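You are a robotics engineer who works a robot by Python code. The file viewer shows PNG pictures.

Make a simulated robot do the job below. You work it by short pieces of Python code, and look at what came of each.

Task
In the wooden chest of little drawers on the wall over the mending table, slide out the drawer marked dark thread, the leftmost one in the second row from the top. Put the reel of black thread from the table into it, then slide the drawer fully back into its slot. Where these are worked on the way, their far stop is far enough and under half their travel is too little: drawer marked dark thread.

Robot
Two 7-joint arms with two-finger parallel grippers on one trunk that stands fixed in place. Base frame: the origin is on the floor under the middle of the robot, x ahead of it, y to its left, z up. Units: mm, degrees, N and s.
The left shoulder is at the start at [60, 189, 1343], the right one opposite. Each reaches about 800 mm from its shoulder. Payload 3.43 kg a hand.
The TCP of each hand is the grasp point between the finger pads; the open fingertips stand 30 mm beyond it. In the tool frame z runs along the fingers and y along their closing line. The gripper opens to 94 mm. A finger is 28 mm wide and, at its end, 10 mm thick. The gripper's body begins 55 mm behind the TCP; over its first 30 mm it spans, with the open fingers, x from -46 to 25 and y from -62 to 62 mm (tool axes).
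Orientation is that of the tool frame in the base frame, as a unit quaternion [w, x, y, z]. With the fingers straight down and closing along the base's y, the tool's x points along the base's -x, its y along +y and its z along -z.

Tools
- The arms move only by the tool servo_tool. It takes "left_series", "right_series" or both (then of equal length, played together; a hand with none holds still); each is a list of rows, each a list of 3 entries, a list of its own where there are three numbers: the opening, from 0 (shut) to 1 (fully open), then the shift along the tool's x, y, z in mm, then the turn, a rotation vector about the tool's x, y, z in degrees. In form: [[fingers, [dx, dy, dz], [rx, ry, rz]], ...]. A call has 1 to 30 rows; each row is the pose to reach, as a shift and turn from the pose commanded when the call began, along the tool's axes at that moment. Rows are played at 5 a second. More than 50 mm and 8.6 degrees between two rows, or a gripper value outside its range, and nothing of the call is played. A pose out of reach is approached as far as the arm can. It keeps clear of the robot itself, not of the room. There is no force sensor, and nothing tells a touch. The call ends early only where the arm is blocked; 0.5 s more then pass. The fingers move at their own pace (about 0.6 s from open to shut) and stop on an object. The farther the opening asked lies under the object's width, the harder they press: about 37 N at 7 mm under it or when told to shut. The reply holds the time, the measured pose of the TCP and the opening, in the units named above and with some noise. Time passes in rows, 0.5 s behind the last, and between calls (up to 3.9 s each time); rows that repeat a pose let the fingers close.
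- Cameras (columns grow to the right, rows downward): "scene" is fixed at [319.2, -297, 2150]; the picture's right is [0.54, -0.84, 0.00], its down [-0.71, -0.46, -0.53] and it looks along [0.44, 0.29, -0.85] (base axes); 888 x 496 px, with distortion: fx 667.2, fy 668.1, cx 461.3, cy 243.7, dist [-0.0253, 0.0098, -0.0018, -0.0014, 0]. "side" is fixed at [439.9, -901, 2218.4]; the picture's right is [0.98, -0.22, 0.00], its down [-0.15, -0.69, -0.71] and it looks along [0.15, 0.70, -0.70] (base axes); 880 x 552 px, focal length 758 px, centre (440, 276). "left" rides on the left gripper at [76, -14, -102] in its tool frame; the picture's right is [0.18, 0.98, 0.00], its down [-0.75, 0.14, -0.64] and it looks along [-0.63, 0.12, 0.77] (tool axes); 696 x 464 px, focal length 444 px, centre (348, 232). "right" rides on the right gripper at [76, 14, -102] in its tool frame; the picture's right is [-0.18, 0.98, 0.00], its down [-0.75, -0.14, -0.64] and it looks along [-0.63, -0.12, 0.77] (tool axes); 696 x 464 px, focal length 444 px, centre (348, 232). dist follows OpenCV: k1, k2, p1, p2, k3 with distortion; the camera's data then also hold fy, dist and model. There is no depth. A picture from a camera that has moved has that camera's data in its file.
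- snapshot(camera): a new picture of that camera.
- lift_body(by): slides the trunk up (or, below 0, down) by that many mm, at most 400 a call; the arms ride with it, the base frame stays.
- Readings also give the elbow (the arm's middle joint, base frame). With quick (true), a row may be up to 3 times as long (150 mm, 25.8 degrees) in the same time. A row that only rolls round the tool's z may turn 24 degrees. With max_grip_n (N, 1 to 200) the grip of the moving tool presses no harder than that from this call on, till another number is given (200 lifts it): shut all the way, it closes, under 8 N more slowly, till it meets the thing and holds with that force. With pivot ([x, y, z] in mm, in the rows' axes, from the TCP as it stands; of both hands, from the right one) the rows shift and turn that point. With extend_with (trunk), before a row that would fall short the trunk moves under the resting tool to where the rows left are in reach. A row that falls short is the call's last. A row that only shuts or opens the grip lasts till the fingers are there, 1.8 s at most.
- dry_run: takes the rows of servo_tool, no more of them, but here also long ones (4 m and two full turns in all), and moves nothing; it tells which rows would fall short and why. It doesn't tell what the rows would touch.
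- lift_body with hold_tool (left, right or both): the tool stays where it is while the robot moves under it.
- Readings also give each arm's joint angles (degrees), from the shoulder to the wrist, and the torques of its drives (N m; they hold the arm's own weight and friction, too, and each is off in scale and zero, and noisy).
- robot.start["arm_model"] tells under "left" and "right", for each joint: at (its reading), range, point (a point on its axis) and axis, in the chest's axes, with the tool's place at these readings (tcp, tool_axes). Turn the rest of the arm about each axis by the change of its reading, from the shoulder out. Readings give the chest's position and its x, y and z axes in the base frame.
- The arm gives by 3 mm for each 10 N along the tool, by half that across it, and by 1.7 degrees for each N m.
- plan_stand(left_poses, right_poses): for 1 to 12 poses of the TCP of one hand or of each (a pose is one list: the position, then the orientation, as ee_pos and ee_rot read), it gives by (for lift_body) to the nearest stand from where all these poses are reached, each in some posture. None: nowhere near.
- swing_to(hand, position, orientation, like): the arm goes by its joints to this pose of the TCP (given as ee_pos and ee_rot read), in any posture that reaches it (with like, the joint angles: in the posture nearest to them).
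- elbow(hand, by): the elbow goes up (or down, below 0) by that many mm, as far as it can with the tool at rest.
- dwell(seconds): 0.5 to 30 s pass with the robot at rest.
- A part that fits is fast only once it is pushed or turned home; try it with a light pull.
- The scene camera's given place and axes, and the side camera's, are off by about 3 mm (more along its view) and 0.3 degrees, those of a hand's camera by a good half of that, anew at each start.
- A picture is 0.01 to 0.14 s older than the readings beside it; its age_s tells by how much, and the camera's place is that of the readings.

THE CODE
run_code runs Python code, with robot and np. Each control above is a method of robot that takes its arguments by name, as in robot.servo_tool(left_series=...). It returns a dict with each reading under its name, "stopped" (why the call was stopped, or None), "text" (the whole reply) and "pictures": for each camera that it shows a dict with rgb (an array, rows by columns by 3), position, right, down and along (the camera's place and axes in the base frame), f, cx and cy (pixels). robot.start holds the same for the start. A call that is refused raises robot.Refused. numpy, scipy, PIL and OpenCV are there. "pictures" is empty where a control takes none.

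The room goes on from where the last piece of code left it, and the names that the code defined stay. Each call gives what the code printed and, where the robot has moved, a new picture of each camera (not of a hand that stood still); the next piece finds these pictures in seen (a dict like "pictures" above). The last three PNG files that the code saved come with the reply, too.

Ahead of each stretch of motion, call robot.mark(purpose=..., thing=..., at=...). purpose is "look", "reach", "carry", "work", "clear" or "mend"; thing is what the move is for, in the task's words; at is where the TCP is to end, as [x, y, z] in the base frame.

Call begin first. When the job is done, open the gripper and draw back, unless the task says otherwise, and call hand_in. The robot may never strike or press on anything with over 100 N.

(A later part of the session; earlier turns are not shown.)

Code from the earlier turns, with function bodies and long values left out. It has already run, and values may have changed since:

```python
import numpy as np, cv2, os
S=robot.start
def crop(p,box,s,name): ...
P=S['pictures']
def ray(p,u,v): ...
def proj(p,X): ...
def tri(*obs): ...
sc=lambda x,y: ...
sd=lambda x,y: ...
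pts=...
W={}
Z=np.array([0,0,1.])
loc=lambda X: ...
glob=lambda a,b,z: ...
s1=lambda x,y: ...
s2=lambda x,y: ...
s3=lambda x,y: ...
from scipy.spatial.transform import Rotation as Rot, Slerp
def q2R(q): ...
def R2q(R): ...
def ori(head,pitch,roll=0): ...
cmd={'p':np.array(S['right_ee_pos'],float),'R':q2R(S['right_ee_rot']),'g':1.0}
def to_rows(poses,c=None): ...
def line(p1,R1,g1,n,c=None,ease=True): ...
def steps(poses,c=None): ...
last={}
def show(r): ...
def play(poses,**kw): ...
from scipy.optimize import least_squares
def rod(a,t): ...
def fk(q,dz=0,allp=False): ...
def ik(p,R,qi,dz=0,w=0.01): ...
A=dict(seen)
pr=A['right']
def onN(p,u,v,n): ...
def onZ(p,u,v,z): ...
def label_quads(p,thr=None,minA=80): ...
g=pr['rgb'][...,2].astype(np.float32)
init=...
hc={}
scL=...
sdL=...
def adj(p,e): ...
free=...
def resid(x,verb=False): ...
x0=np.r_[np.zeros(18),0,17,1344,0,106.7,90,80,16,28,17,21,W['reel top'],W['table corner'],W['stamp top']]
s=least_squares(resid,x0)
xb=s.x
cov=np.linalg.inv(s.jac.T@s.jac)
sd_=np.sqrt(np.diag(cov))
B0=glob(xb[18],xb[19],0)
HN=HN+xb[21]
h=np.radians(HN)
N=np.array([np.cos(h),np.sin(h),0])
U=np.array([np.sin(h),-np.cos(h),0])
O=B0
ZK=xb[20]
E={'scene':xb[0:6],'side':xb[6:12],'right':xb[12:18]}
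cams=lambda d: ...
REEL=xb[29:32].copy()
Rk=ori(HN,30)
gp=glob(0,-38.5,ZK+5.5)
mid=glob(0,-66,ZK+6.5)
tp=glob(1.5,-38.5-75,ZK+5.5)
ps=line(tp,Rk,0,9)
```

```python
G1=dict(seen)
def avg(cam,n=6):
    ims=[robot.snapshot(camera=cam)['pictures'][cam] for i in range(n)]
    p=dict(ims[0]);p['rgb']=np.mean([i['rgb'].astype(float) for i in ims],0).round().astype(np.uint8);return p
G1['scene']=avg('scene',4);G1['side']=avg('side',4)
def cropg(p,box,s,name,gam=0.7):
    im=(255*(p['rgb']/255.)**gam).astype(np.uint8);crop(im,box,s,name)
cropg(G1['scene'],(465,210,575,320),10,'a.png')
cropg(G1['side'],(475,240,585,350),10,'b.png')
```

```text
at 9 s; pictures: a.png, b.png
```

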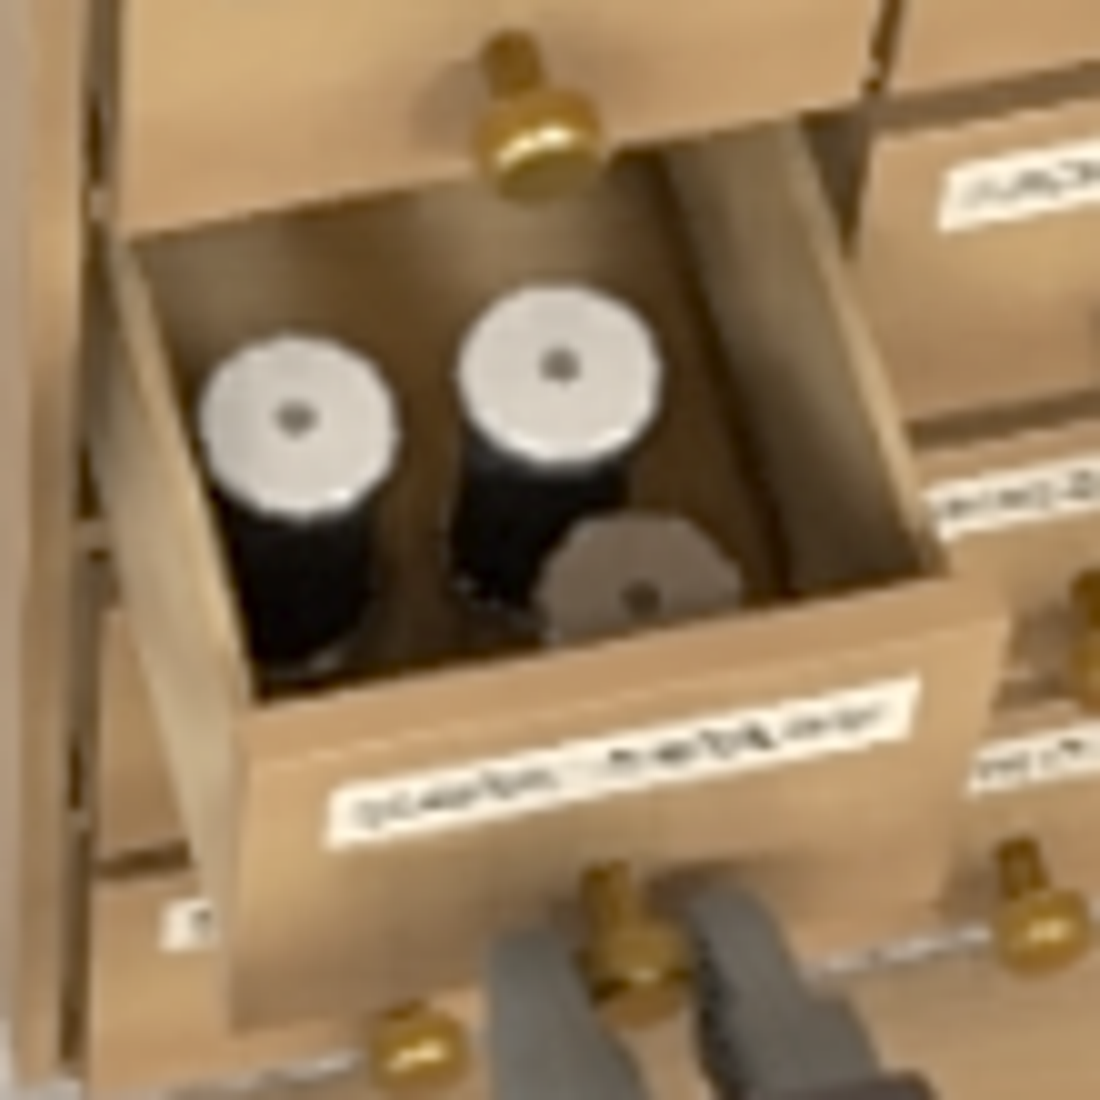

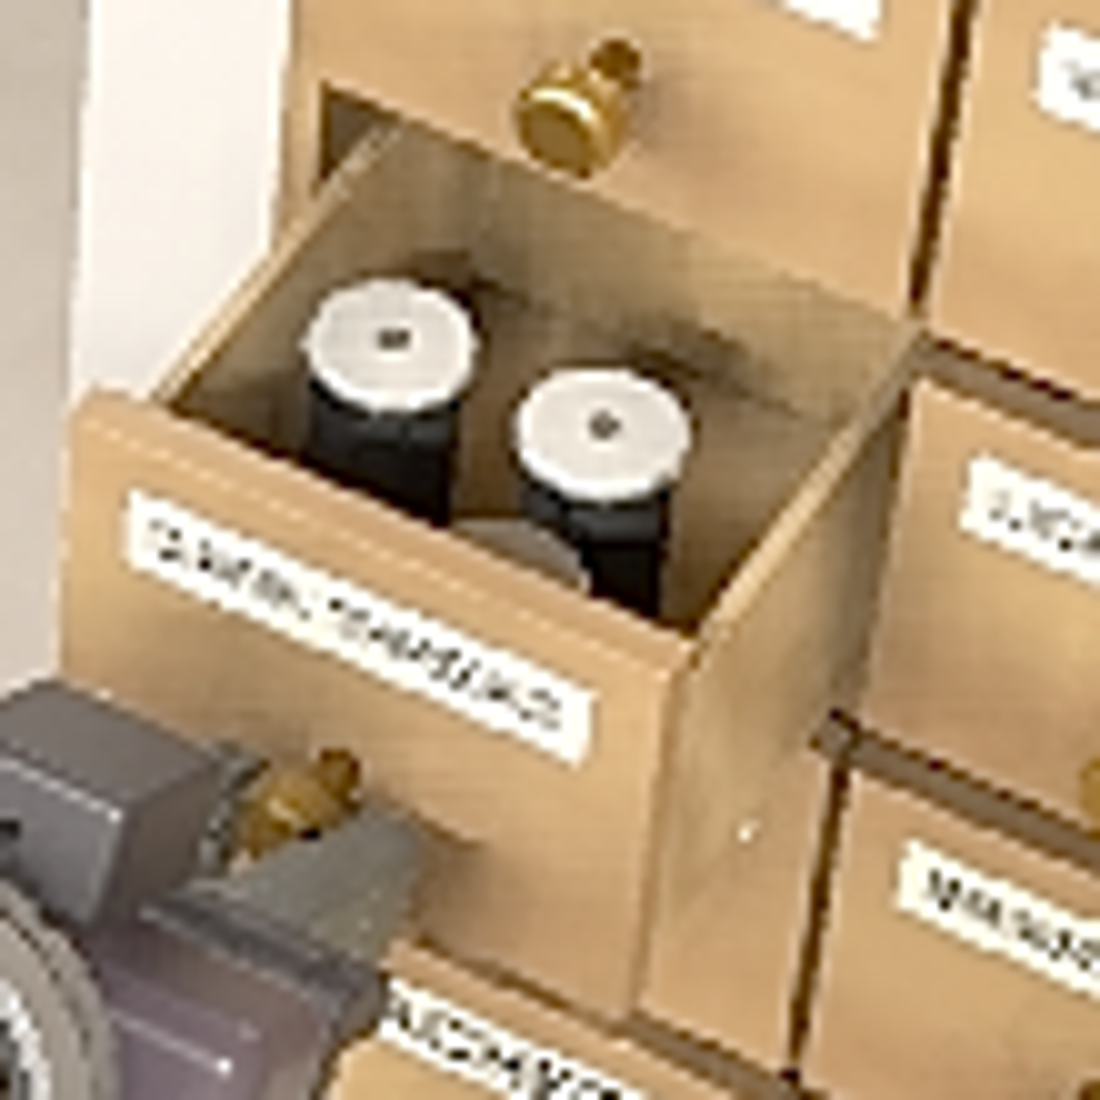

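```python
C=cams(G1)
a_=lambda x,y:(465+x/10-.5,210+y/10-.5);b_=lambda x,y:(475+x/10-.5,240+y/10-.5)
for k,a,b in[('A',(297,420),(394,340)),('B',(561,369),(605,428)),('front TL',(247,762),(76,415)),('front TR',(1008,617),(672,683)),('front TR back',(990,570),(697,645)),('front BR',(940,905),(632,1020))]:
    X,r=tri((C['scene'],a_(*a)),(C['side'],b_(*b)));print(k,loc(X),r);W[k]=X
zt=W['A'][2]
print('C',loc(onZ(C['scene'],*a_(641,600),zt)))
def onU(p,u,v,uu):
    o,d=ray(p,u,v);t=(uu-(o-O)@U)/(d@U);return o+t*d
# wall tops: try heights
for z in (1370,1375,1380,1385):
    print(z,'right wall',loc(onZ(C['scene'],*a_(797,130),z)),loc(onZ(C['scene'],*a_(935,555),z)),'|',loc(onZ(C['side'],*b_(905,345),z)),loc(onZ(C['side'],*b_(700,618),z)))
    print(z,'left wall',loc(onZ(C['scene'],*a_(125,250),z)),loc(onZ(C['scene'],*a_(245,700),z)),'|',loc(onZ(C['side'],*b_(390,132),z)),loc(onZ(C['side'],*b_(160,400),z)))
zf=zt-48
print('floor edges',loc(onZ(C['scene'],*a_(660,160),zf)),loc(onZ(C['scene'],*a_(790,590),zf)),'back?',loc(onZ(C['side'],*b_(500,295),zf)),loc(onZ(C['side'],*b_(820,415),zf)))
print('upper drawer bottom',loc(onN(C['scene'],*a_(125,243),0)),loc(onN(C['scene'],*a_(860,105),0)),loc(onN(C['side'],*b_(322,80),0)))
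```

```text
A [ -28.5  -11.5 1362.8] [0.1, 0.1]
B [   9.3  -11.2 1363. ] [0.0, 0.0]
front TL [ -51.6  -74.7 1386.9] [0.2, 0.2]
front TR [  51.6  -74.7 1386.1] [0.5, 0.5]
front TR back [  51.4  -67.2 1387.1] [0.1, 0.1]
front BR [  52.2  -76.4 1309.2] [1.1, 1.1]
C [  10.6  -49.1 1362.8]
1370 right wall [  50.3   15.9 1370. ] [  49.7  -54.6 1370. ] | [  43.6   24.4 1370. ] [  43.3  -46.6 1370. ]
1370 left wall [ -46.7   16.3 1370. ] [ -46.9  -56.5 1370. ] | [ -49.3   24.2 1370. ] [ -50.1  -50.  1370. ]
1375 right wall [  48.9   12.8 1375. ] [  48.3  -57.2 1375. ] | [  45.4   19.5 1375. ] [  45.1  -51.1 1375. ]
1375 left wall [ -47.5   13.2 1375. ] [ -47.7  -59.2 1375. ] | [ -47.    19.2 1375. ] [ -47.8  -54.5 1375. ]
1380 right wall [  47.5    9.7 1380. ] [  46.9  -59.9 1380. ] | [  47.1   14.6 1380. ] [  46.8  -55.5 1380. ]
1380 left wall [ -48.3   10.1 1380. ] [ -48.5  -61.8 1380. ] | [ -44.7   14.3 1380. ] [ -45.5  -58.9 1380. ]
1385 right wall [  46.     6.6 1385. ] [  45.4  -62.5 1385. ] | [  48.9    9.7 1385. ] [  48.5  -60.  1385. ]
1385 left wall [ -49.1    7.  1385. ] [ -49.3  -64.4 1385. ] | [ -42.4    9.4 1385. ] [ -43.3  -63.4 1385. ]
floor edges [  44.5   49.2 1314.8] [  43.3  -26.6 1314.8] back? [ -39.1   52.5 1314.8] [  19.8   55.8 1314.8]
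upper drawer bottom [ -51.     0.  1398.1] [  51.5    0.  1399.1] [ -50.7    0.  1399.6]
at 9 s; pictures: none, as the robot has not moved
```

```python
robot.mark(purpose="work",thing="drawer marked dark thread",at=[float(v) for v in glob(1,-38.5-105,ZK+5.5)])
for L,n in ((94,4),(103,2),(111,2)):
    tp=glob(1,-38.5-L,ZK+5.5)
    r=play(line(tp,Rk,0,n,ease=False))
    lag=loc(np.array(r['right_ee_pos']))[1]-(-38.5-L-1.4)
    print(L,'lag',lag)
    if lag>1.5 or r['stopped'] or r['right_width']<16: break
```

```text
stopped None t 10.4 pos [ 678.4 -188.4 1343.6] loc [   2.2 -133.6 1343.6] err [ 0.1 -1.6 -0.6] rot err [-0.16  0.15 -0.35] w 17.2
 joints [14.1, 43.6, 1.4, 72.8, 72.5, 50.8, -103.1] torq [-1.35, -20.49, -12.04, -5.75, 1.5, 1.49, 0.08] chest [4.4, -0.9, 1343.3] elbow [298.0, -253.5, 1549.1]
94 lag 0.30000000000001137
stopped None t 11.1 pos [ 671.7 -195.2 1344.3] loc [   2.3 -143.1 1344.3] err [-0.2 -2.1  0.1] rot err [-0.07  0.19 -0.3 ] w 17.2
 joints [14.9, 42.6, 1.9, 74.1, 72.9, 51.3, -104.3] torq [-1.34, -20.64, -12.23, -6.24, 1.69, 1.24, 0.11] chest [4.1, -0.8, 1343.3] elbow [295.5, -254.9, 1548.2]
103 lag -0.19999999999998863
stopped None t 11.8 pos [ 670.8 -194.3 1345. ] loc [   1.  -143.1 1345. ] err [4.5 4.5 0.8] rot err [ 0.03 -0.05 -0.3 ] w 17.2
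 joints [15.5, 41.6, 2.4, 75.3, 73.6, 51.6, -105.6] torq [1.87, -17.71, -9.31, -2.79, 0.13, 1.5, 0.02] chest [7.3, 1.7, 1342.4] elbow [293.1, -254.7, 1553.1]
111 lag 7.800000000000011
at 12 s; pictures: scene, right, side
```

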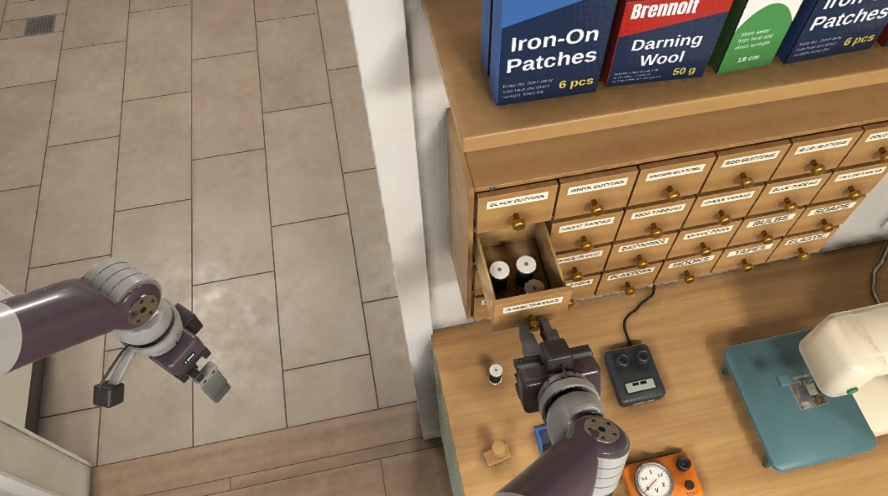

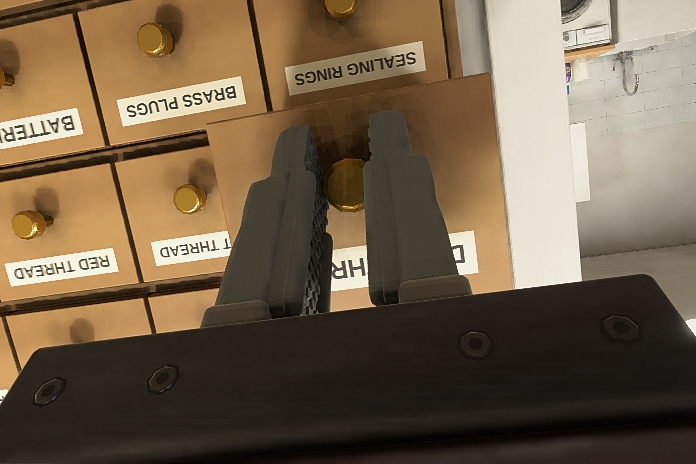

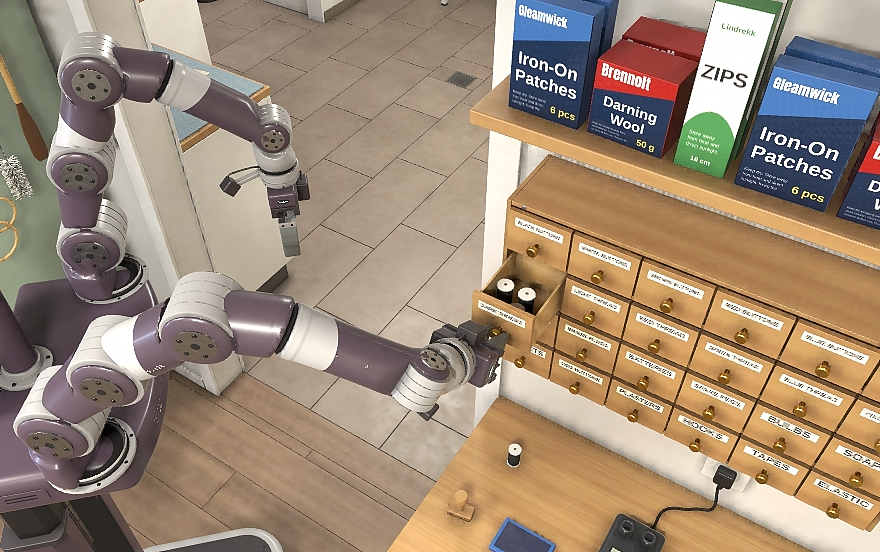

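```python
G2=dict(seen);G2['scene']=avg('scene',5);G2['side']=avg('side',5)
cropg(G2['scene'],(465,215,585,335),9,'a.png',.6)
cropg(G2['side'],(462,240,582,360),9,'b.png',.6)
```

```text
at 12 s; pictures: a.png, b.png
```

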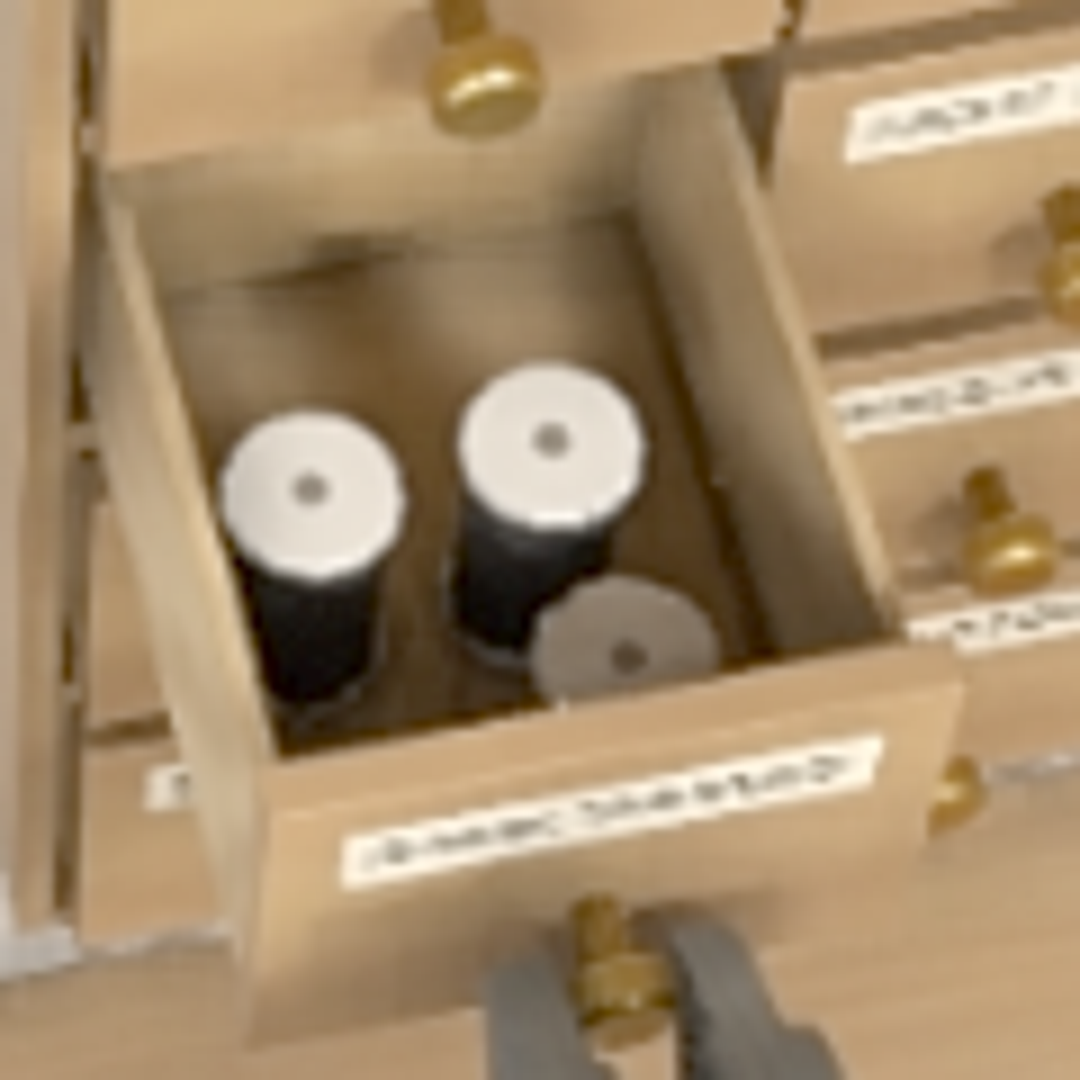

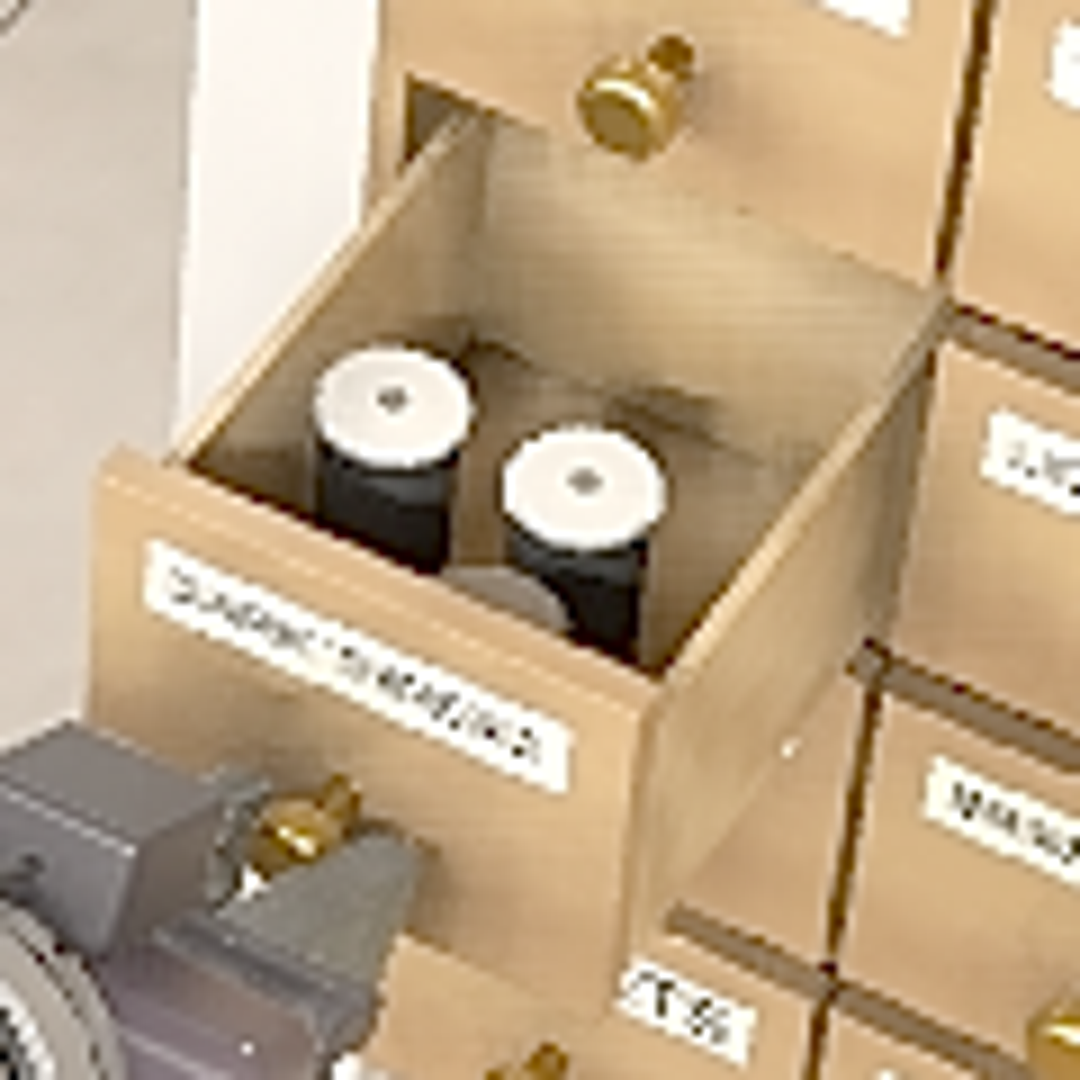

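```python
C=cams(G2)
a_=lambda x,y:(465+x/9-.5,215+y/9-.5);b_=lambda x,y:(462+x/9-.5,240+y/9-.5)
for k,a,b in[('A',(311,490),(393,402)),('B',(551,441),(584,483)),('front TL',(270,812),(100,472)),('front TR',(963,683),(640,716)),('knobup',(486,86),(622,112))]:
    X,r=tri((C['scene'],a_(*a)),(C['side'],b_(*b)));print(k,loc(X),r);W[k]=X
zt=W['A'][2]
print('C',loc(onZ(C['scene'],*a_(629,658),zt)))
for z in (1310,1313,1316,1319):
    print(z,'back',loc(onZ(C['scene'],*a_(165,292),z)),loc(onZ(C['scene'],*a_(632,213),z)),'|',loc(onZ(C['side'],*b_(478,335),z)),loc(onZ(C['side'],*b_(760,460),z)),'Bbot',loc(onZ(C['scene'],*a_(522,592),z)),'Abot',loc(onZ(C['scene'],*a_(297,637),z)))
for k,px in (('A',183/9),('B',186/9)):
    p=C['scene'];print(k,px*((W[k]-p['position'])@p['along'])/p['f'])
crop(G2['right'],(180,90,500,340),4,'a.png')
crop(P['side'],(200,250,360,440),6,'b.png')
crop(P['scene'],(70,290,250,420),6,'c.png')
```

```text
A [ -28.6  -39.9 1362.8] [0.2, 0.2]
B [   9.   -39.4 1362.9] [0.2, 0.2]
front TL [ -51.5 -103.3 1387.7] [0.3, 0.3]
front TR [  51.  -104.  1387.7] [0.1, 0.1]
knobup [  -0.6  -17.4 1429.6] [1.1, 1.1]
C [  10.9  -77.6 1362.8]
1310 back [ -33.4   30.3 1310. ] [  45.9   29.  1310. ] | [ -46.5   31.4 1310. ] [  13.3   30.5 1310. ] Bbot [   9.6  -36.4 1310. ] Abot [ -27.5  -36.7 1310. ]
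1313 back [ -33.9   28.6 1313. ] [  45.2   27.2 1313. ] | [ -45.2   28.7 1313. ] [  14.4   27.8 1313. ] Bbot [   9.   -37.9 1313. ] Abot [ -28.   -38.2 1313. ]
1316 back [ -34.4   26.8 1316. ] [  44.4   25.4 1316. ] | [ -43.9   25.9 1316. ] [  15.4   25.  1316. ] Bbot [   8.3  -39.5 1316. ] Abot [ -28.5  -39.8 1316. ]
1319 back [ -34.9   25.  1319. ] [  43.6   23.6 1319. ] | [ -42.6   23.1 1319. ] [  16.5   22.2 1319. ] Bbot [   7.7  -41.  1319. ] Abot [ -29.   -41.3 1319. ]
A 27.666745119614898
B 28.254626737190794
at 12 s; pictures: a.png, b.png, c.png
```

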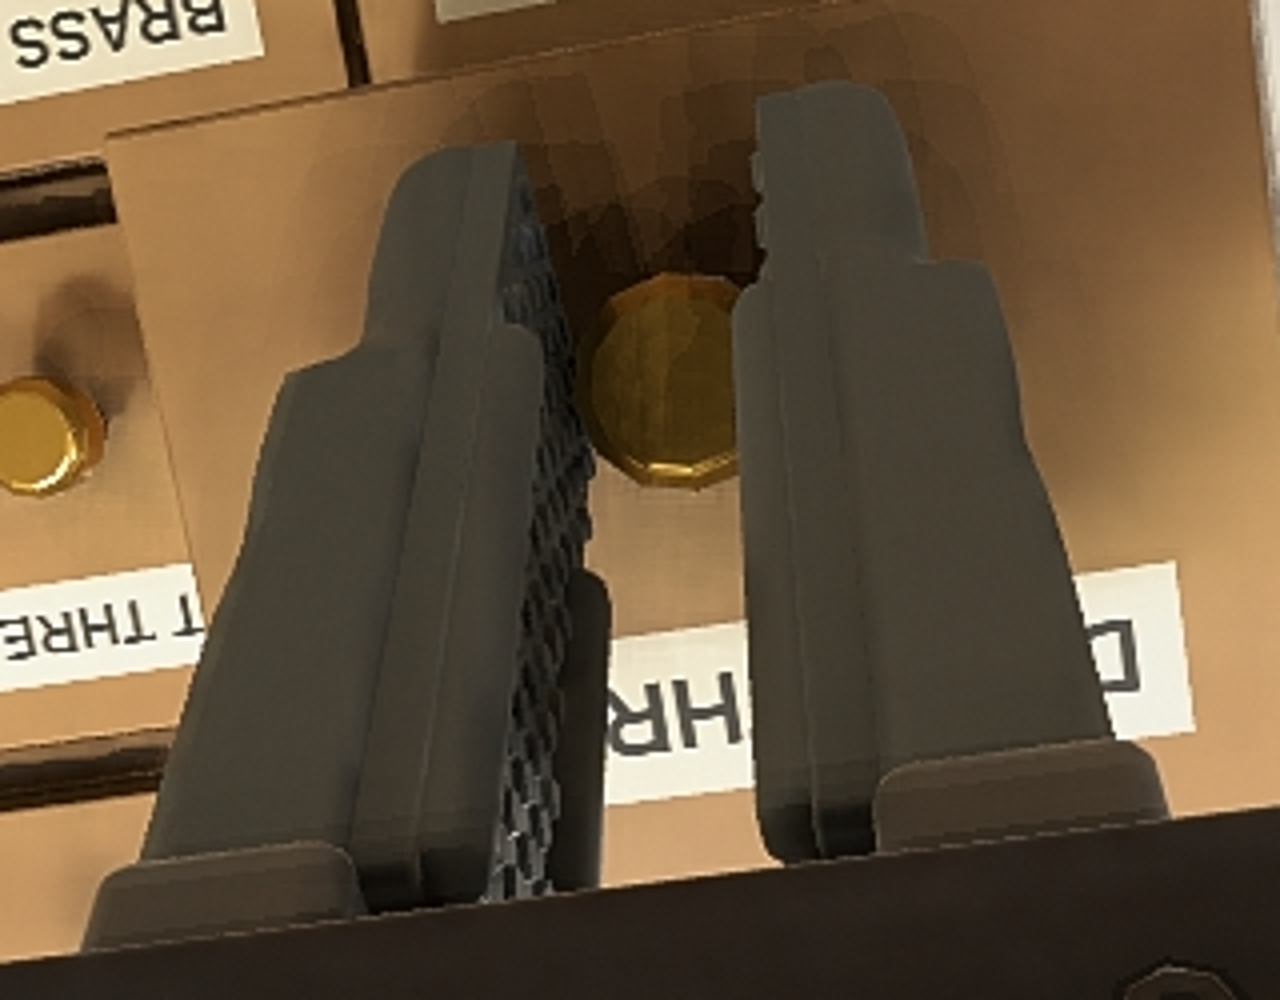

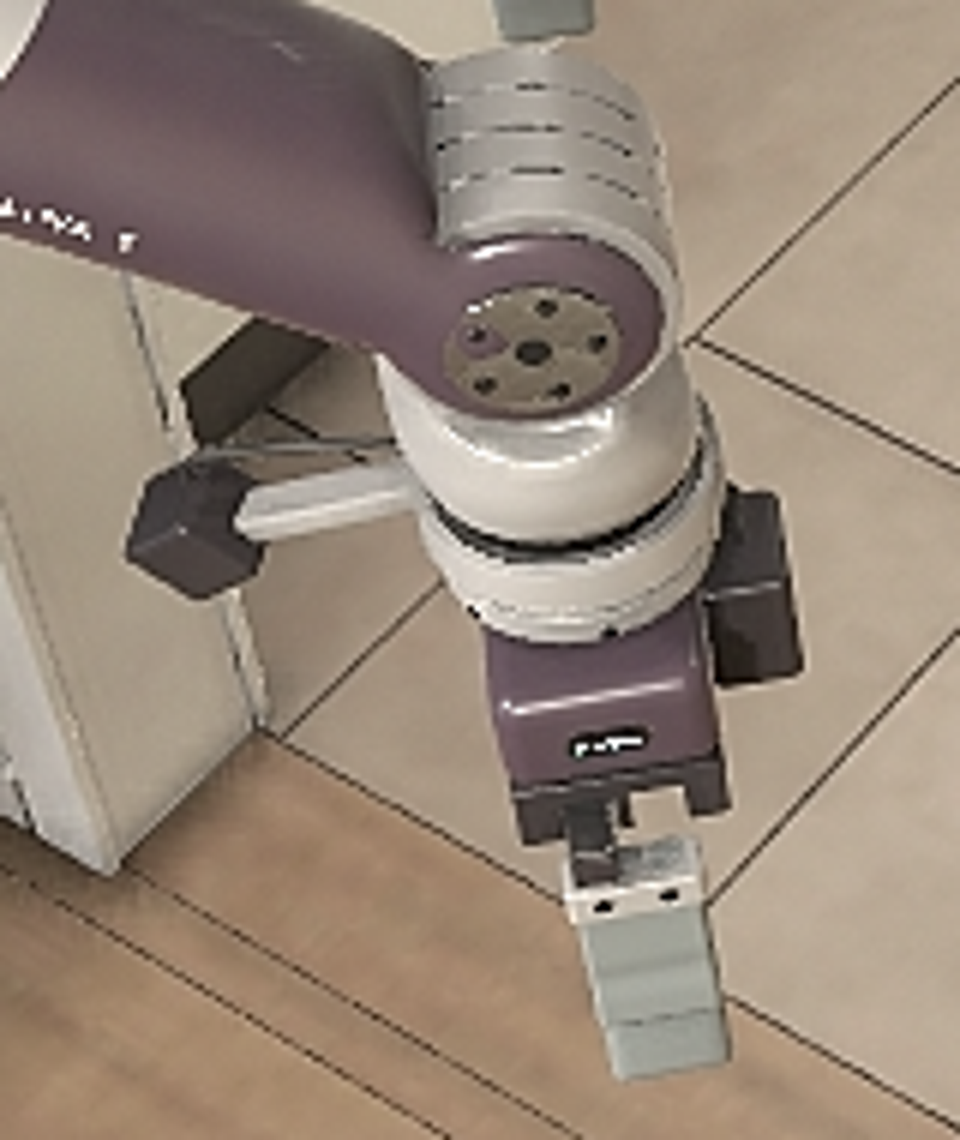

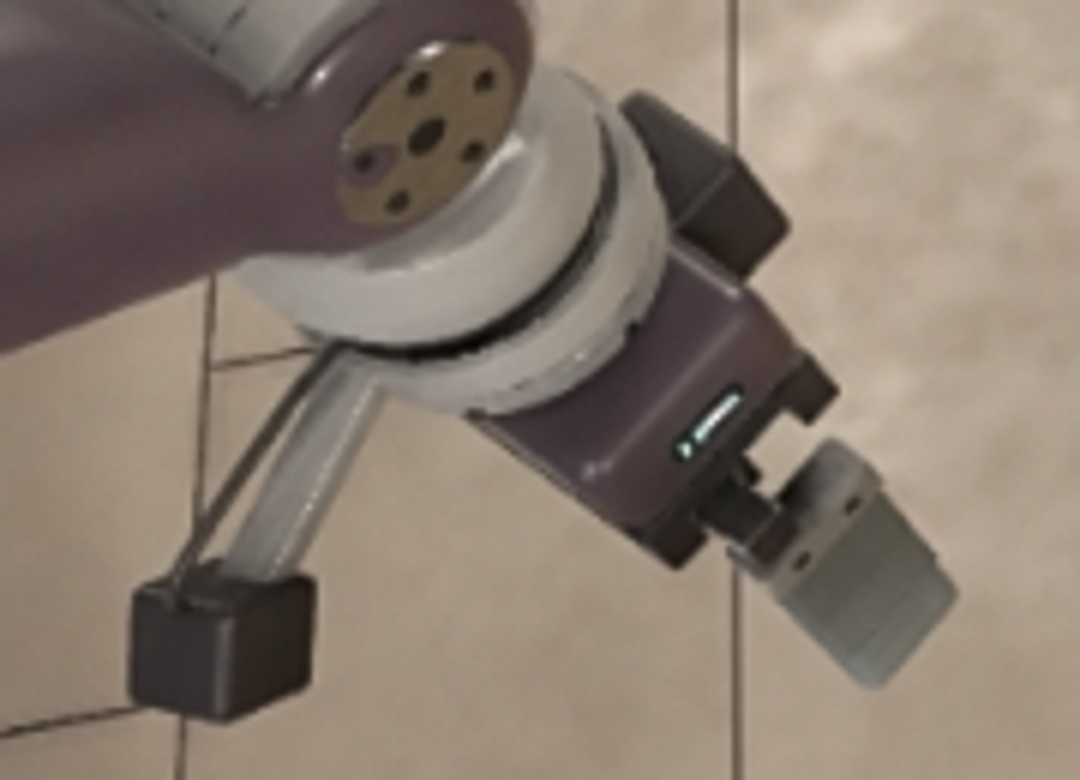

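```python
Rm=q2R(last['right_ee_rot']);pm=np.array(last['right_ee_pos']);p=C['right']
def onTool(p,u,v,ax,val,Rm,pm):
    o,d=ray(p,u,v);o=Rm.inv().apply(o-pm);d=Rm.inv().apply(d);return o+d*(val-o[ax])/d[ax]
for nm,(x,y) in {'tip in R':(757,97),'tip out R':(890,100),'step in':(925,262),'step out':(988,265),'mid':(1025,445),'base':(1112,738),'carr':(1150,760),'tip in L':(517,143),'tip out L':(400,175),'stepL':(362,345),'stepL out':(286,374),'baseL':(142,860),'carrL':(100,885),'rimL':(540,340),'rimR':(738,300)}.items():
    print(nm,onTool(p,180+x/4-.5,90+y/4-.5,0,14,Rm,pm))
C0=cams(P);R0=q2R(S['right_ee_rot']);p0=np.array(S['right_ee_pos'])
s_=lambda x,y:(200+x/6-.5,250+y/6-.5)
for nm,(x,y),yy in [('box top',(783,583),-17),('box bot',(803,672),-17),('body bot',(730,808),-50),('body bot2',(522,843),-50),('cam',(128,545),14),('cam',(198,600),5),('cam',(262,570),5),('cam',(150,475),20),('flange',(725,480),0),('flange',(415,510),0)]:
    print(nm,onTool(C0['side'],*s_(x,y),1,yy,R0,p0))
Rl=q2R(S['left_ee_rot']);pl=np.array(S['left_ee_pos']);s_=lambda x,y:(70+x/6-.5,290+y/6-.5)
for nm,(x,y),yy in [('box top',(738,152),-17),('box bot',(792,230),-17),('cam',(130,700),-25),('cam',(225,720),-25),('cam',(312,690),-22),('cam',(315,580),-5),('cam',(135,590),-10)]:
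    print(nm,onTool(C0['scene'],*s_(x,y),1,yy,Rl,pl))
Ca=cams(A);Ra=q2R([0.462,-0.334,0.798,0.194]);pa=np.array([709.9,-150.9,1353.2]);s_=lambda x,y:(470+x/6-.5,230+y/6-.5)
for nm,(x,y),xx in [('box',(333,400),-46),('box',(380,490),-46),('box',(522,465),-46),('box',(478,375),-46),('body',(243,640),-25),('body',(688,550),-25),('body f',(185,505),-25),('body f',(620,415),-25)]:
    print(nm,onTool(Ca['scene'],*s_(x,y),0,xx,Ra,pa))
```

```text
tip in R [14.    9.81 29.06]
tip out R [14.   19.88 24.5 ]
step in [14.   19.84  0.25]
step out [14.   23.74 -1.39]
mid [ 14.    23.1  -21.05]
base [ 14.    23.53 -44.22]
carr [ 14.    24.92 -45.88]
tip in L [14.   -9.58 28.44]
tip out L [ 14.   -19.01  26.42]
stepL [ 14.   -18.74   1.51]
stepL out [ 14.   -23.83  -0.64]
baseL [ 14.   -23.85 -43.84]
carrL [ 14.   -25.71 -45.13]
rimL [14.  -6.  -1.6]
rimR [14.    7.37 -0.65]
box top [-41.63 -17.   -97.57]
box bot [-42.98 -17.   -64.58]
body bot [-21.63 -50.   -60.52]
body bot2 [ 26.06 -50.   -61.14]
cam [ 103.23   14.   -112.84]
cam [  90.12    5.   -100.36]
cam [  74.47    5.   -106.94]
cam [  95.12   20.   -128.36]
flange [ -32.24    0.   -117.05]
flange [  37.36    0.   -124.14]
box top [ -42.17  -17.   -100.95]
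box bot [-41.   -17.   -64.92]
cam [ 104.35  -25.   -135.9 ]
cam [  98.11  -25.   -108.22]
cam [ 85.18 -22.   -88.16]
cam [ 69.31  -5.   -87.41]
cam [  89.58  -10.   -136.71]
box [-46.    16.32 -63.68]
box [-46.    16.28 -97.43]
box [-46.   -12.45 -98.85]
box [-46.   -14.04 -65.26]
body [ -25.     48.53 -108.04]
body [ -25.    -42.68 -109.2 ]
body f [-25.    48.27 -59.79]
body f [-25.   -45.9  -59.61]
at 12 s; pictures: none, as the robot has not moved
```

```python
from scipy import ndimage as ndi
import time
def sbox(X,lo,hi):
    lo=np.array(lo,float);hi=np.array(hi,float);q=np.abs(X-(lo+hi)/2)-(hi-lo)/2
    return np.linalg.norm(np.maximum(q,0),axis=-1)+np.minimum(q.max(-1),0)
def scyl(X,ax,c,r,lo,hi):
    o=[i for i in range(3) if i!=ax];a=np.hypot(X[...,o[0]]-c[0],X[...,o[1]]-c[1])-r;b=np.abs(X[...,ax]-(lo+hi)/2)-(hi-lo)/2
    return np.hypot(np.maximum(a,0),np.maximum(b,0))+np.minimum(np.maximum(a,b),0)
OB={'A':lambda X:scyl(X,2,(-28.6,-39.9),14,1315,1363),'B':lambda X:scyl(X,2,(9,-39.4),14,1315,1363),'C':lambda X:scyl(X,2,(10.9,-77.6),14,1315,1363),
'Lwall':lambda X:sbox(X,(-49,-96,1310),(-44.5,30,1379.5)),'Rwall':lambda X:sbox(X,(44.5,-96,1310),(49,30,1379.5)),'back':lambda X:sbox(X,(-49,26.5,1310),(49,31,1379.5)),
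'front':lambda X:sbox(X,(-52,-104,1309),(52,-95.5,1388)),'myknob':lambda X:scyl(X,1,(0,1338.7),9,-125,-104),
'upper':lambda X:sbox(X,(-62,0,1398),(300,140,1490)),'divider':lambda X:sbox(X,(-62,8,1390),(300,140,1400)),'right':lambda X:sbox(X,(52,0,1120),(300,140,1490)),'left':lambda X:sbox(X,(-62,7,1120),(-51,140,1490)),'lower':lambda X:sbox(X,(-62,0,1120),(300,140,1308)),
'knob':lambda X:np.minimum(scyl(X,1,(0,1428.7),9,-21,-9),scyl(X,1,(0,1428.7),4,-10,0)),
'knobs':lambda X:np.min([scyl(X,1,(uu,zz),9,-21,0) for uu,zz in((107,1428.7),(107,1338.7),(0,1248.7),(0,1158.7),(107,1248.7),(107,1158.7))],0)}
def sdf(X): return np.min([f(X) for f in OB.values()],0)
def boxpts(lo,hi,s):
    g=[np.linspace(a,b,max(2,int(np.ceil((b-a)/s))+1)) for a,b in zip(lo,hi)];X=np.stack(np.meshgrid(*g,indexing='ij'),-1).reshape(-1,3)
    return X[((X==np.array(lo))|(X==np.array(hi))).any(1)]
def handpts(w):
    o=[]
    for s in(1,-1):
        for lo,hi,st in(((-14,w/2,0),(14,w/2+10,30),3),((-14,w/2-2,-44),(14,w/2+15,0),4),((-16,w/2,-58),(16,w/2+17,-44),5)):
            o.append(boxpts(lo,hi,st)*[1,s,1])
    o+=[boxpts((-25,-50,-112),(25,50,-56),6),boxpts((-46,-17,-101),(-25,17,-63),5),boxpts((66,-6,-138),(106,34,-86),8),boxpts((30,0,-135),(70,20,-110),8),boxpts((-38,-38,-160),(38,38,-112),12)]
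    return np.vstack(o)
def reelpts(thg,a,hT):
    t=np.linspace(0,2*np.pi,28,endpoint=False);o=[]
    for z in np.linspace(0,-48,17): o.append(np.c_[14*np.cos(t),14*np.sin(t),z+0*t])
    for z in(0,-48):
        for r_ in(0,5,10):o.append(np.c_[r_*np.cos(t),r_*np.sin(t),z+0*t][::2])
    X=np.vstack(o)+[a,0,-hT];return ori(0,thg).inv().apply(X)
Lm=lambda:np.array([U,N,Z])
gl=np.array([-150,-290,1270]);gs=(270,350,330)
Xg=np.stack(np.meshgrid(*[np.arange(gl[i],gl[i]+gs[i],1,dtype=np.float32) for i in range(3)],indexing='ij'),-1)
t0=time.time();SD=np.empty(gs,np.float32)
for i in range(gs[0]):SD[i]=np.minimum(sdf(Xg[i]),25)
del Xg;print(time.time()-t0)
```

```text
62.22564744949341
at 12 s; pictures: none, as the robot has not moved
```

```python
us=np.arange(-14,16,2);ns=np.arange(-60,16,1);zs=np.arange(1363,1440,1)   # place of the reel's top centre
def field(head,th,thg,a,hT):
    R=ori(head,th);top=ori(0,thg).inv().apply([a,0,-hT])
    X=(Lm()@R.apply(np.vstack([handpts(28),reelpts(thg,a,hT)])-top).T).T
    K=np.unique(np.round(X).astype(int),axis=0)+[us[0],ns[0],zs[0]]-gl
    F=np.full((len(us),len(ns),len(zs)),25,np.float32)
    for i,j,k in K:
        if min(i,j,k)<0 or i+2*len(us)>gs[0] or j+len(ns)>gs[1] or k+len(zs)>gs[2]: continue
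        np.minimum(F,SD[i:i+2*len(us):2,j:j+len(ns),k:k+len(zs)],out=F)
    return F
def bott(head,thg,a,hT,ths):
    F=np.stack([field(head,t,thg,a,hT) for t in ths]);best=None
    for c in np.arange(1,10,.25):
        lab,_=ndi.label(F>c,np.ones((3,)*4));st=set(lab[:,:,0,-1].ravel())-{0}
        gl_=np.isin(lab[-1,:,ns>-20,0],list(st))
        if not gl_.any():break
        best=c
    Fg=F[-1,:,:,0];i,j=np.unravel_index(Fg.argmax(),Fg.shape)
    return best,(us[i],ns[j],round(float(Fg.max()),1)),F
t0=time.time()
for head,thg in((40,45),(35,45),(30,50),(45,40)):
  for a,hT in((11,14),(16,15),(11,18),(17,11)):
    b,gg,F=bott(head,thg,a,hT,np.arange(thg-30,thg+1,5));print(head,thg,a,hT,b,gg)
print(time.time()-t0)
```

```text
40 45 11 14 2.75 (np.int64(10), np.int64(-2), 6.3)
40 45 16 15 4.25 (np.int64(10), np.int64(3), 6.5)
40 45 11 18 2.5 (np.int64(6), np.int64(-5), 6.4)
40 45 17 11 4.75 (np.int64(10), np.int64(5), 4.8)
35 45 11 14 2.0 (np.int64(12), np.int64(-3), 5.2)
35 45 16 15 3.5 (np.int64(12), np.int64(2), 5.5)
35 45 11 18 2.0 (np.int64(8), np.int64(-5), 5.7)
35 45 17 11 3.75 (np.int64(14), np.int64(3), 3.8)
30 50 11 14 2.25 (np.int64(12), np.int64(-3), 4.2)
30 50 16 15 3.5 (np.int64(12), np.int64(1), 4.2)
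30 50 11 18 2.5 (np.int64(12), np.int64(-6), 4.5)
30 50 17 11 2.75 (np.int64(14), np.int64(4), 2.9)
45 40 11 14 2.5 (np.int64(8), np.int64(-1), 6.5)
45 40 16 15 3.75 (np.int64(8), np.int64(3), 6.8)
45 40 11 18 2.0 (np.int64(0), np.int64(-3), 7.0)
45 40 17 11 4.25 (np.int64(10), np.int64(6), 5.5)
46.267629861831665
at 12 s; pictures: none, as the robot has not moved
```

```python
SH=np.array([60.4,-189,1343+74.])
def armfield(head,th,thg,a,hT):
    R=ori(head,th);top=ori(0,thg).inv().apply([a,0,-hT]);tz=R.apply([0,0,1])
    g=np.stack(np.meshgrid(us,ns,zs,indexing='ij'),-1).astype(float)
    Wc=O+g@Lm()-R.apply(top)-205*tz-SH
    r=np.hypot(Wc[...,0],Wc[...,1]);d=np.hypot(r,Wc[...,2]);el=np.arctan2(Wc[...,2],r)
    be=np.arccos(np.clip((272.7**2+d**2-319**2)/(2*272.7*d),-1,1))
    fp=el-be-np.radians(7.3);az=np.arctan2(Wc[...,1],Wc[...,0])
    fa=np.stack([np.cos(fp)*np.cos(az),np.cos(fp)*np.sin(az),np.sin(fp)],-1)
    j6=np.degrees(np.arccos(fa@tz))
    return (d<586)&(j6<52.5)
def bott(heads,thg,a,hT,ths):
    F=np.array([[np.where(armfield(h,t,thg,a,hT),field(h,t,thg,a,hT),-1) for t in ths] for h in heads]);best=None
    for c in np.arange(1,10,.25):
        lab,_=ndi.label(F>c,np.ones((3,)*5));st=set(lab[:,:,:,0,-1].ravel())-{0}
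        if not np.isin(lab[:,-1,:,:,0][...,ns>-20],list(st)).any():break
        best=c
    Fg=F[:,-1,:,:,0];k,i,j=np.unravel_index(Fg.argmax(),Fg.shape)
    return best,(int(heads[k]),int(us[i]),int(ns[j]),round(float(Fg.max()),1)),F
t0=time.time()
for thg in (35,40,45):
  for x,z in((-4,20),(-7,21),(0,22),(-3,23)):
    v=ori(0,thg).apply([x,0,z]);a,hT=v[0],-v[2]
    b,gg,F=bott([30,35,40,45],thg,a,hT,np.arange(thg-25,thg+1,5));print(thg,(x,z),round(a,1),round(hT,1),b,gg)
print(time.time()-t0)
```

```text
35 (-4, 20) 18.7 8.2 2.5 (40, 12, 6, 2.7)
35 (-7, 21) 21.2 6.3 1.25 (35, 14, 9, 1.5)
35 (0, 22) 18.0 12.6 3.75 (40, 12, 4, 4.7)
35 (-3, 23) 20.6 10.7 4.0 (40, 12, 7, 4.4)
40 (-4, 20) 17.9 9.8 2.25 (35, 10, 6, 2.5)
40 (-7, 21) 20.6 8.1 2.0 (35, 12, 8, 2.1)
40 (0, 22) 16.9 14.1 3.75 (40, -4, 5, 4.5)
40 (-3, 23) 19.5 12.5 4.0 (35, 12, 5, 4.0)
45 (-4, 20) 17.0 11.3 None (30, -2, 5, 1.0)
45 (-7, 21) 19.8 9.9 None (30, 4, 8, 0.5)
45 (0, 22) 15.6 15.6 2.75 (30, 2, 2, 2.9)
45 (-3, 23) 18.4 14.1 2.25 (30, 2, 6, 2.5)
131.44835257530212
at 12 s; pictures: none, as the robot has not moved
```

```python
def parts(w,thg,a,hT):
    d={}
    for s,nm in((1,'L'),(-1,'R')):
        d['tip'+nm]=boxpts((-14,w/2,0),(14,w/2+10,30),2.5)*[1,s,1]
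        d['fin'+nm]=boxpts((-14,w/2-2,-44),(14,w/2+15,0),3)*[1,s,1]
        d['car'+nm]=boxpts((-16,w/2,-58),(16,w/2+17,-44),4)*[1,s,1]
    d['body']=boxpts((-25,-50,-112),(25,50,-56),5);d['box']=boxpts((-46,-17,-101),(-25,17,-63),5)
    d['cam']=np.vstack([boxpts((66,-6,-138),(106,34,-86),6),boxpts((30,0,-135),(70,20,-110),8)])
    if thg is not None:d['reel']=reelpts(thg,a,hT)
    return d
def tcp_of(topl,R,top_t): return O+np.array(topl,float)@Lm()-R.apply(top_t)
def report(p,R,pp,k=5):
    o=[]
    for nm,X in pp.items():
        Y=(p+R.apply(X)-O)@Lm().T
        for on,f in OB.items():
            v=f(Y).min()
            if v<14:o.append((round(float(v),1),nm,on))
    return sorted(o)[:k]
for thg,(x,z) in((40,(0,22)),(38,(-1,22))):
    v=ori(0,thg).apply([x,0,z]);a,hT=v[0],-v[2];pp=parts(28,thg,a,hT)
    ths=np.arange(thg-25,thg+1,5);heads=[30,35,40,45]
    b,gg,F=bott(heads,thg,a,hT,ths);print(thg,b,gg)
    for k in range(0,72,6):
        Fk=F[...,k].copy()
        lab,_=ndi.label(F>b,np.ones((3,)*5));st=list(set(lab[:,:,:,0,-1].ravel())-{0})
        Fk[~np.isin(lab[...,k],st)]=-1;Fk[...,ns<-35]=-1
        hh,tt,i,j=np.unravel_index(Fk.argmax(),Fk.shape);R=ori(heads[hh],ths[tt])
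        print(zs[k],heads[hh],ths[tt],us[i],ns[j],report(tcp_of((us[i],ns[j],zs[k]),R,[x,0,z]),R,pp))
```

```text
40 3.75 (40, -4, 5, 4.5)
1363 40 35 12 4 [(4.4, 'reel', 'back'), (4.9, 'finR', 'Rwall'), (5.4, 'finR', 'B'), (5.9, 'tipL', 'back'), (6.0, 'finL', 'B')]
1369 40 35 10 0 [(6.6, 'tipL', 'divider'), (7.3, 'finR', 'Rwall'), (7.5, 'finR', 'B'), (7.7, 'tipR', 'B'), (8.2, 'finL', 'A')]
1375 45 35 -2 -7 [(6.6, 'tipR', 'B'), (6.8, 'tipL', 'A'), (6.9, 'tipL', 'divider'), (6.9, 'tipR', 'divider'), (7.3, 'reel', 'B')]
1381 45 30 -8 -12 [(6.1, 'tipL', 'divider'), (6.1, 'tipR', 'divider'), (6.8, 'reel', 'B'), (6.8, 'tipL', 'upper'), (6.8, 'tipR', 'upper')]
1387 45 25 -10 -18 [(5.1, 'tipL', 'upper'), (5.1, 'tipR', 'upper'), (5.3, 'reel', 'B'), (5.5, 'reel', 'A'), (6.9, 'finL', 'Lwall')]
1393 45 20 -10 -20 [(6.6, 'reel', 'upper'), (7.1, 'reel', 'B'), (7.2, 'reel', 'A'), (7.7, 'tipL', 'upper'), (7.7, 'tipR', 'upper')]
1399 30 15 -14 -24 [(6.8, 'tipL', 'upper'), (7.0, 'body', 'front'), (7.3, 'reel', 'A'), (7.6, 'reel', 'upper'), (7.8, 'reel', 'B')]
1405 45 15 -2 -25 [(5.8, 'reel', 'upper'), (6.1, 'reel', 'B'), (6.8, 'tipR', 'knob'), (8.9, 'reel', 'knob'), (9.6, 'reel', 'divider')]
1411 30 15 -14 -32 [(3.6, 'tipR', 'knob'), (4.7, 'reel', 'knob'), (5.0, 'reel', 'B'), (6.2, 'reel', 'A'), (9.9, 'reel', 'upper')]
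1417 30 30 -14 -35 [(3.5, 'reel', 'knob'), (4.2, 'tipR', 'knob'), (4.3, 'reel', 'A'), (5.0, 'reel', 'B')]
1423 30 15 -14 -60 [(11.2, 'reel', 'A'), (12.4, 'reel', 'B')]
1429 30 15 -14 -60 []
38 3.75 (35, 14, 3, 4.5)
1363 35 38 14 3 [(4.4, 'tipR', 'Rwall'), (4.5, 'finR', 'B'), (4.5, 'finR', 'Rwall'), (5.3, 'tipL', 'back'), (6.1, 'tipR', 'B')]
1369 35 38 12 -1 [(6.4, 'tipR', 'Rwall'), (6.6, 'tipL', 'divider'), (6.7, 'tipR', 'B'), (7.3, 'finL', 'upper'), (7.3, 'finR', 'Rwall')]
1375 45 38 -8 -5 [(6.8, 'tipR', 'divider'), (6.9, 'tipL', 'divider'), (7.1, 'tipR', 'B'), (7.3, 'tipL', 'A'), (7.5, 'finL', 'Lwall')]
1381 45 28 -8 -12 [(6.8, 'reel', 'B'), (6.9, 'tipR', 'divider'), (7.0, 'tipL', 'divider'), (7.1, 'body', 'front'), (7.3, 'tipR', 'B')]
1387 45 23 -10 -17 [(5.0, 'tipR', 'upper'), (5.1, 'tipL', 'upper'), (5.5, 'body', 'front'), (6.0, 'finL', 'Lwall'), (6.2, 'reel', 'B')]
1393 45 23 -10 -19 [(5.6, 'reel', 'upper'), (5.8, 'reel', 'B'), (6.0, 'reel', 'A'), (6.5, 'tipR', 'upper'), (6.6, 'tipL', 'upper')]
1399 45 18 -10 -22 [(6.4, 'reel', 'upper'), (7.2, 'reel', 'B'), (7.4, 'reel', 'A'), (7.5, 'tipR', 'knob'), (10.4, 'body', 'front')]
1405 40 13 -4 -25 [(5.9, 'reel', 'upper'), (6.1, 'reel', 'B'), (6.4, 'tipR', 'knob'), (8.9, 'reel', 'knob'), (9.2, 'body', 'front')]
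1411 35 13 -14 -34 [(4.0, 'reel', 'A'), (4.7, 'reel', 'B'), (4.9, 'tipR', 'knob'), (5.5, 'reel', 'knob'), (11.5, 'reel', 'upper')]
1417 30 28 -14 -35 [(3.5, 'reel', 'knob'), (4.3, 'reel', 'A'), (4.9, 'tipR', 'knob'), (5.0, 'reel', 'B')]
1423 30 13 -14 -60 [(11.2, 'reel', 'A'), (12.4, 'reel', 'B')]
1429 30 13 -14 -60 []
at 12 s; pictures: none, as the robot has not moved
```

```python
LM=Lm()
def orim(head,pitch):
    h,p=np.radians(head),np.radians(pitch)
    z=np.array([np.cos(h)*np.cos(p),np.sin(h)*np.cos(p),-np.sin(p)]);y=np.array([-np.sin(h),np.cos(h),0]);return np.c_[np.cross(y,z),y,z]
def edgepts(lo,hi,s):
    X=boxpts(lo,hi,s);return X[((X==np.array(lo))|(X==np.array(hi))).sum(1)>=2]
def handE(w):
    o=[]
    for s in(1,-1):
        o+=[boxpts((-14,w/2,0),(14,w/2+10,30),3.5)*[1,s,1],boxpts((-14,w/2-2,-44),(14,w/2+15,0),4.5)*[1,s,1],edgepts((-16,w/2,-58),(16,w/2+17,-44),5)*[1,s,1]]
    b=boxpts((-25,-50,-112),(25,50,-56),5);b=b[((b[:,0]==25)&(b[:,2]>-95))|(b[:,2]==-56)]
    return np.vstack(o+[b,edgepts((-46,-17,-101),(-25,17,-63),6),edgepts((66,-6,-138),(106,34,-86),8)])
H28,H35=handE(28),handE(35)
# margin added round the loose reels
i0=lambda v,k:int(v-gl[k])
SD2=SD.copy();sl=(slice(i0(-75,0),i0(55,0)),slice(i0(-125,1),i0(5,1)),slice(i0(1300,2),i0(1400,2)))
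Xs=np.stack(np.meshgrid(*[np.arange(s_.start,s_.stop)+gl[i] for i,s_ in enumerate(sl)],indexing='ij'),-1).astype(float)
SD2[sl]=np.minimum(SD[sl],np.min([OB[k](Xs) for k in 'ABC'],0)-1.0)
def clr(Y): return ndi.map_coordinates(SD2,(Y-gl).T,order=1,mode='constant',cval=25).min()
def armc(p,Rm):
    tz=Rm[:,2];Wc=p-205*tz-SH;r=np.hypot(Wc[0],Wc[1]);d=np.hypot(r,Wc[2]);el=np.arctan2(Wc[2],r)
    fp=el-np.arccos(np.clip((272.7**2+d**2-319**2)/(2*272.7*d),-1,1))-np.radians(7.3);az=np.arctan2(Wc[1],Wc[0])
    return d,np.degrees(np.arccos(np.array([np.cos(fp)*np.cos(az),np.cos(fp)*np.sin(az),np.sin(fp)])@tz))
tt=np.linspace(0,2*np.pi,24,endpoint=False)
RP=np.vstack([np.c_[14*np.cos(tt),14*np.sin(tt),z+0*tt] for z in np.linspace(0,-48,11)]+[np.c_[r_*np.cos(tt),r_*np.sin(tt),z+0*tt][::2] for z in(0,-48) for r_ in(4,9)])
def evalpath(keys,thg,top_t,sub=4,full=False,reelR=None):
    Xr=(RP@orim(0,thg) if reelR is None else RP@reelR.T)+top_t;X=np.vstack([H28,Xr]);cs=[];pen=0
    seq=[keys[i]+(keys[i+1]-keys[i])*s/sub for i in range(len(keys)-1) for s in range(sub)]+[keys[-1]]
    for k in seq:
        Rm=orim(k[3],k[4]);Q=LM@Rm;cs.append(clr((X-top_t)@Q.T+k[:3]))
        d,j6=armc(O+k[:3]@LM-Rm@top_t,Rm);pen+=max(0,d-585)+max(0,j6-52)
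    cs.append(clr((H35-top_t)@Q.T+k[:3])+0.7)
    cs=np.array(cs)
    if full:return cs,pen
    return -(-np.log(np.exp(-2*cs).sum())/2)+0.3*pen
def cma(f,x0,sg,iters=120,lam=32,seed=0):
    rs=np.random.RandomState(seed);n=len(x0);m=np.zeros(n);Cv=np.eye(n);mu=lam//4;w=np.log(mu+.5)-np.log(np.arange(1,mu+1));w/=w.sum();best=(f(x0),x0)
    for it in range(iters):
        Y=rs.randn(lam,n)@np.linalg.cholesky(Cv+1e-9*np.eye(n)).T;fs=np.array([f(x0+sg*(m+y)) for y in Y]);ix=fs.argsort()[:mu]
        if fs[ix[0]]<best[0]:best=(fs[ix[0]],x0+sg*(m+Y[ix[0]]))
        Cv=0.9*Cv+0.1*(Y[ix].T*w)@Y[ix];m=m+w@Y[ix]
    return best
def mk(x):
    k=x[:25].reshape(5,5).copy();k[0,1]=-62;k[-1,2]=1364.5;return k
def cost(x):
    k=mk(x);thg=x[25];top=np.array([x[26],0,x[27]])
    c=evalpath(k,thg,top)
    c+=0.5*max(0,abs(thg-k[-1,4])-4)+max(0,x[27]-22)+max(0,abs(x[26])-5)+max(0,thg-48)
    d=np.diff(k,axis=0);c+=0.006*np.abs(d[:,3:]).sum()+0.01*np.abs(d[:,0]).sum()+0.3*np.maximum(0,np.abs(d[:,:3]).max(1)-32).sum()
    return c
x0=np.r_[np.array([[-10,-62,1420,40,18],[-10,-32,1411,40,18],[-8,-22,1399,42,18],[-8,-13,1383,42,28],[0,3,1364.5,40,38]],float).ravel(),40,0,22]
t0=time.time();b=cma(cost,x0,np.r_[np.tile([3,2,2,3,3],5),2,2,.7],iters=150);print(time.time()-t0,b[0]);xo=b[1]
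print(mk(xo).round(1),xo[25:]);print(evalpath(mk(xo),xo[25],np.array([xo[26],0,xo[27]]),full=True))
```

```text
90.14678430557251 -3.699753439943286
[[ -13.8  -62.  1429.6   34.9   11.9]
 [ -14.1  -39.5 1411.2   33.2    5.7]
 [ -10.3  -19.9 1391.3   43.5   19.3]
 [ -10.2  -18.6 1385.7   45.7   22.7]
 [  -3.8    3.3 1364.5   40.1   39.5]] [43.38  1.38 22.  ]
(array([17.39, 13.39,  9.29,  6.41,  7.12,  5.61,  5.34,  6.32,  6.64,
        6.38,  5.99,  5.48,  5.17,  6.29,  5.07,  4.9 ,  5.26,  5.7 ],
      dtype=float32), 0)
at 12 s; pictures: none, as the robot has not moved
```

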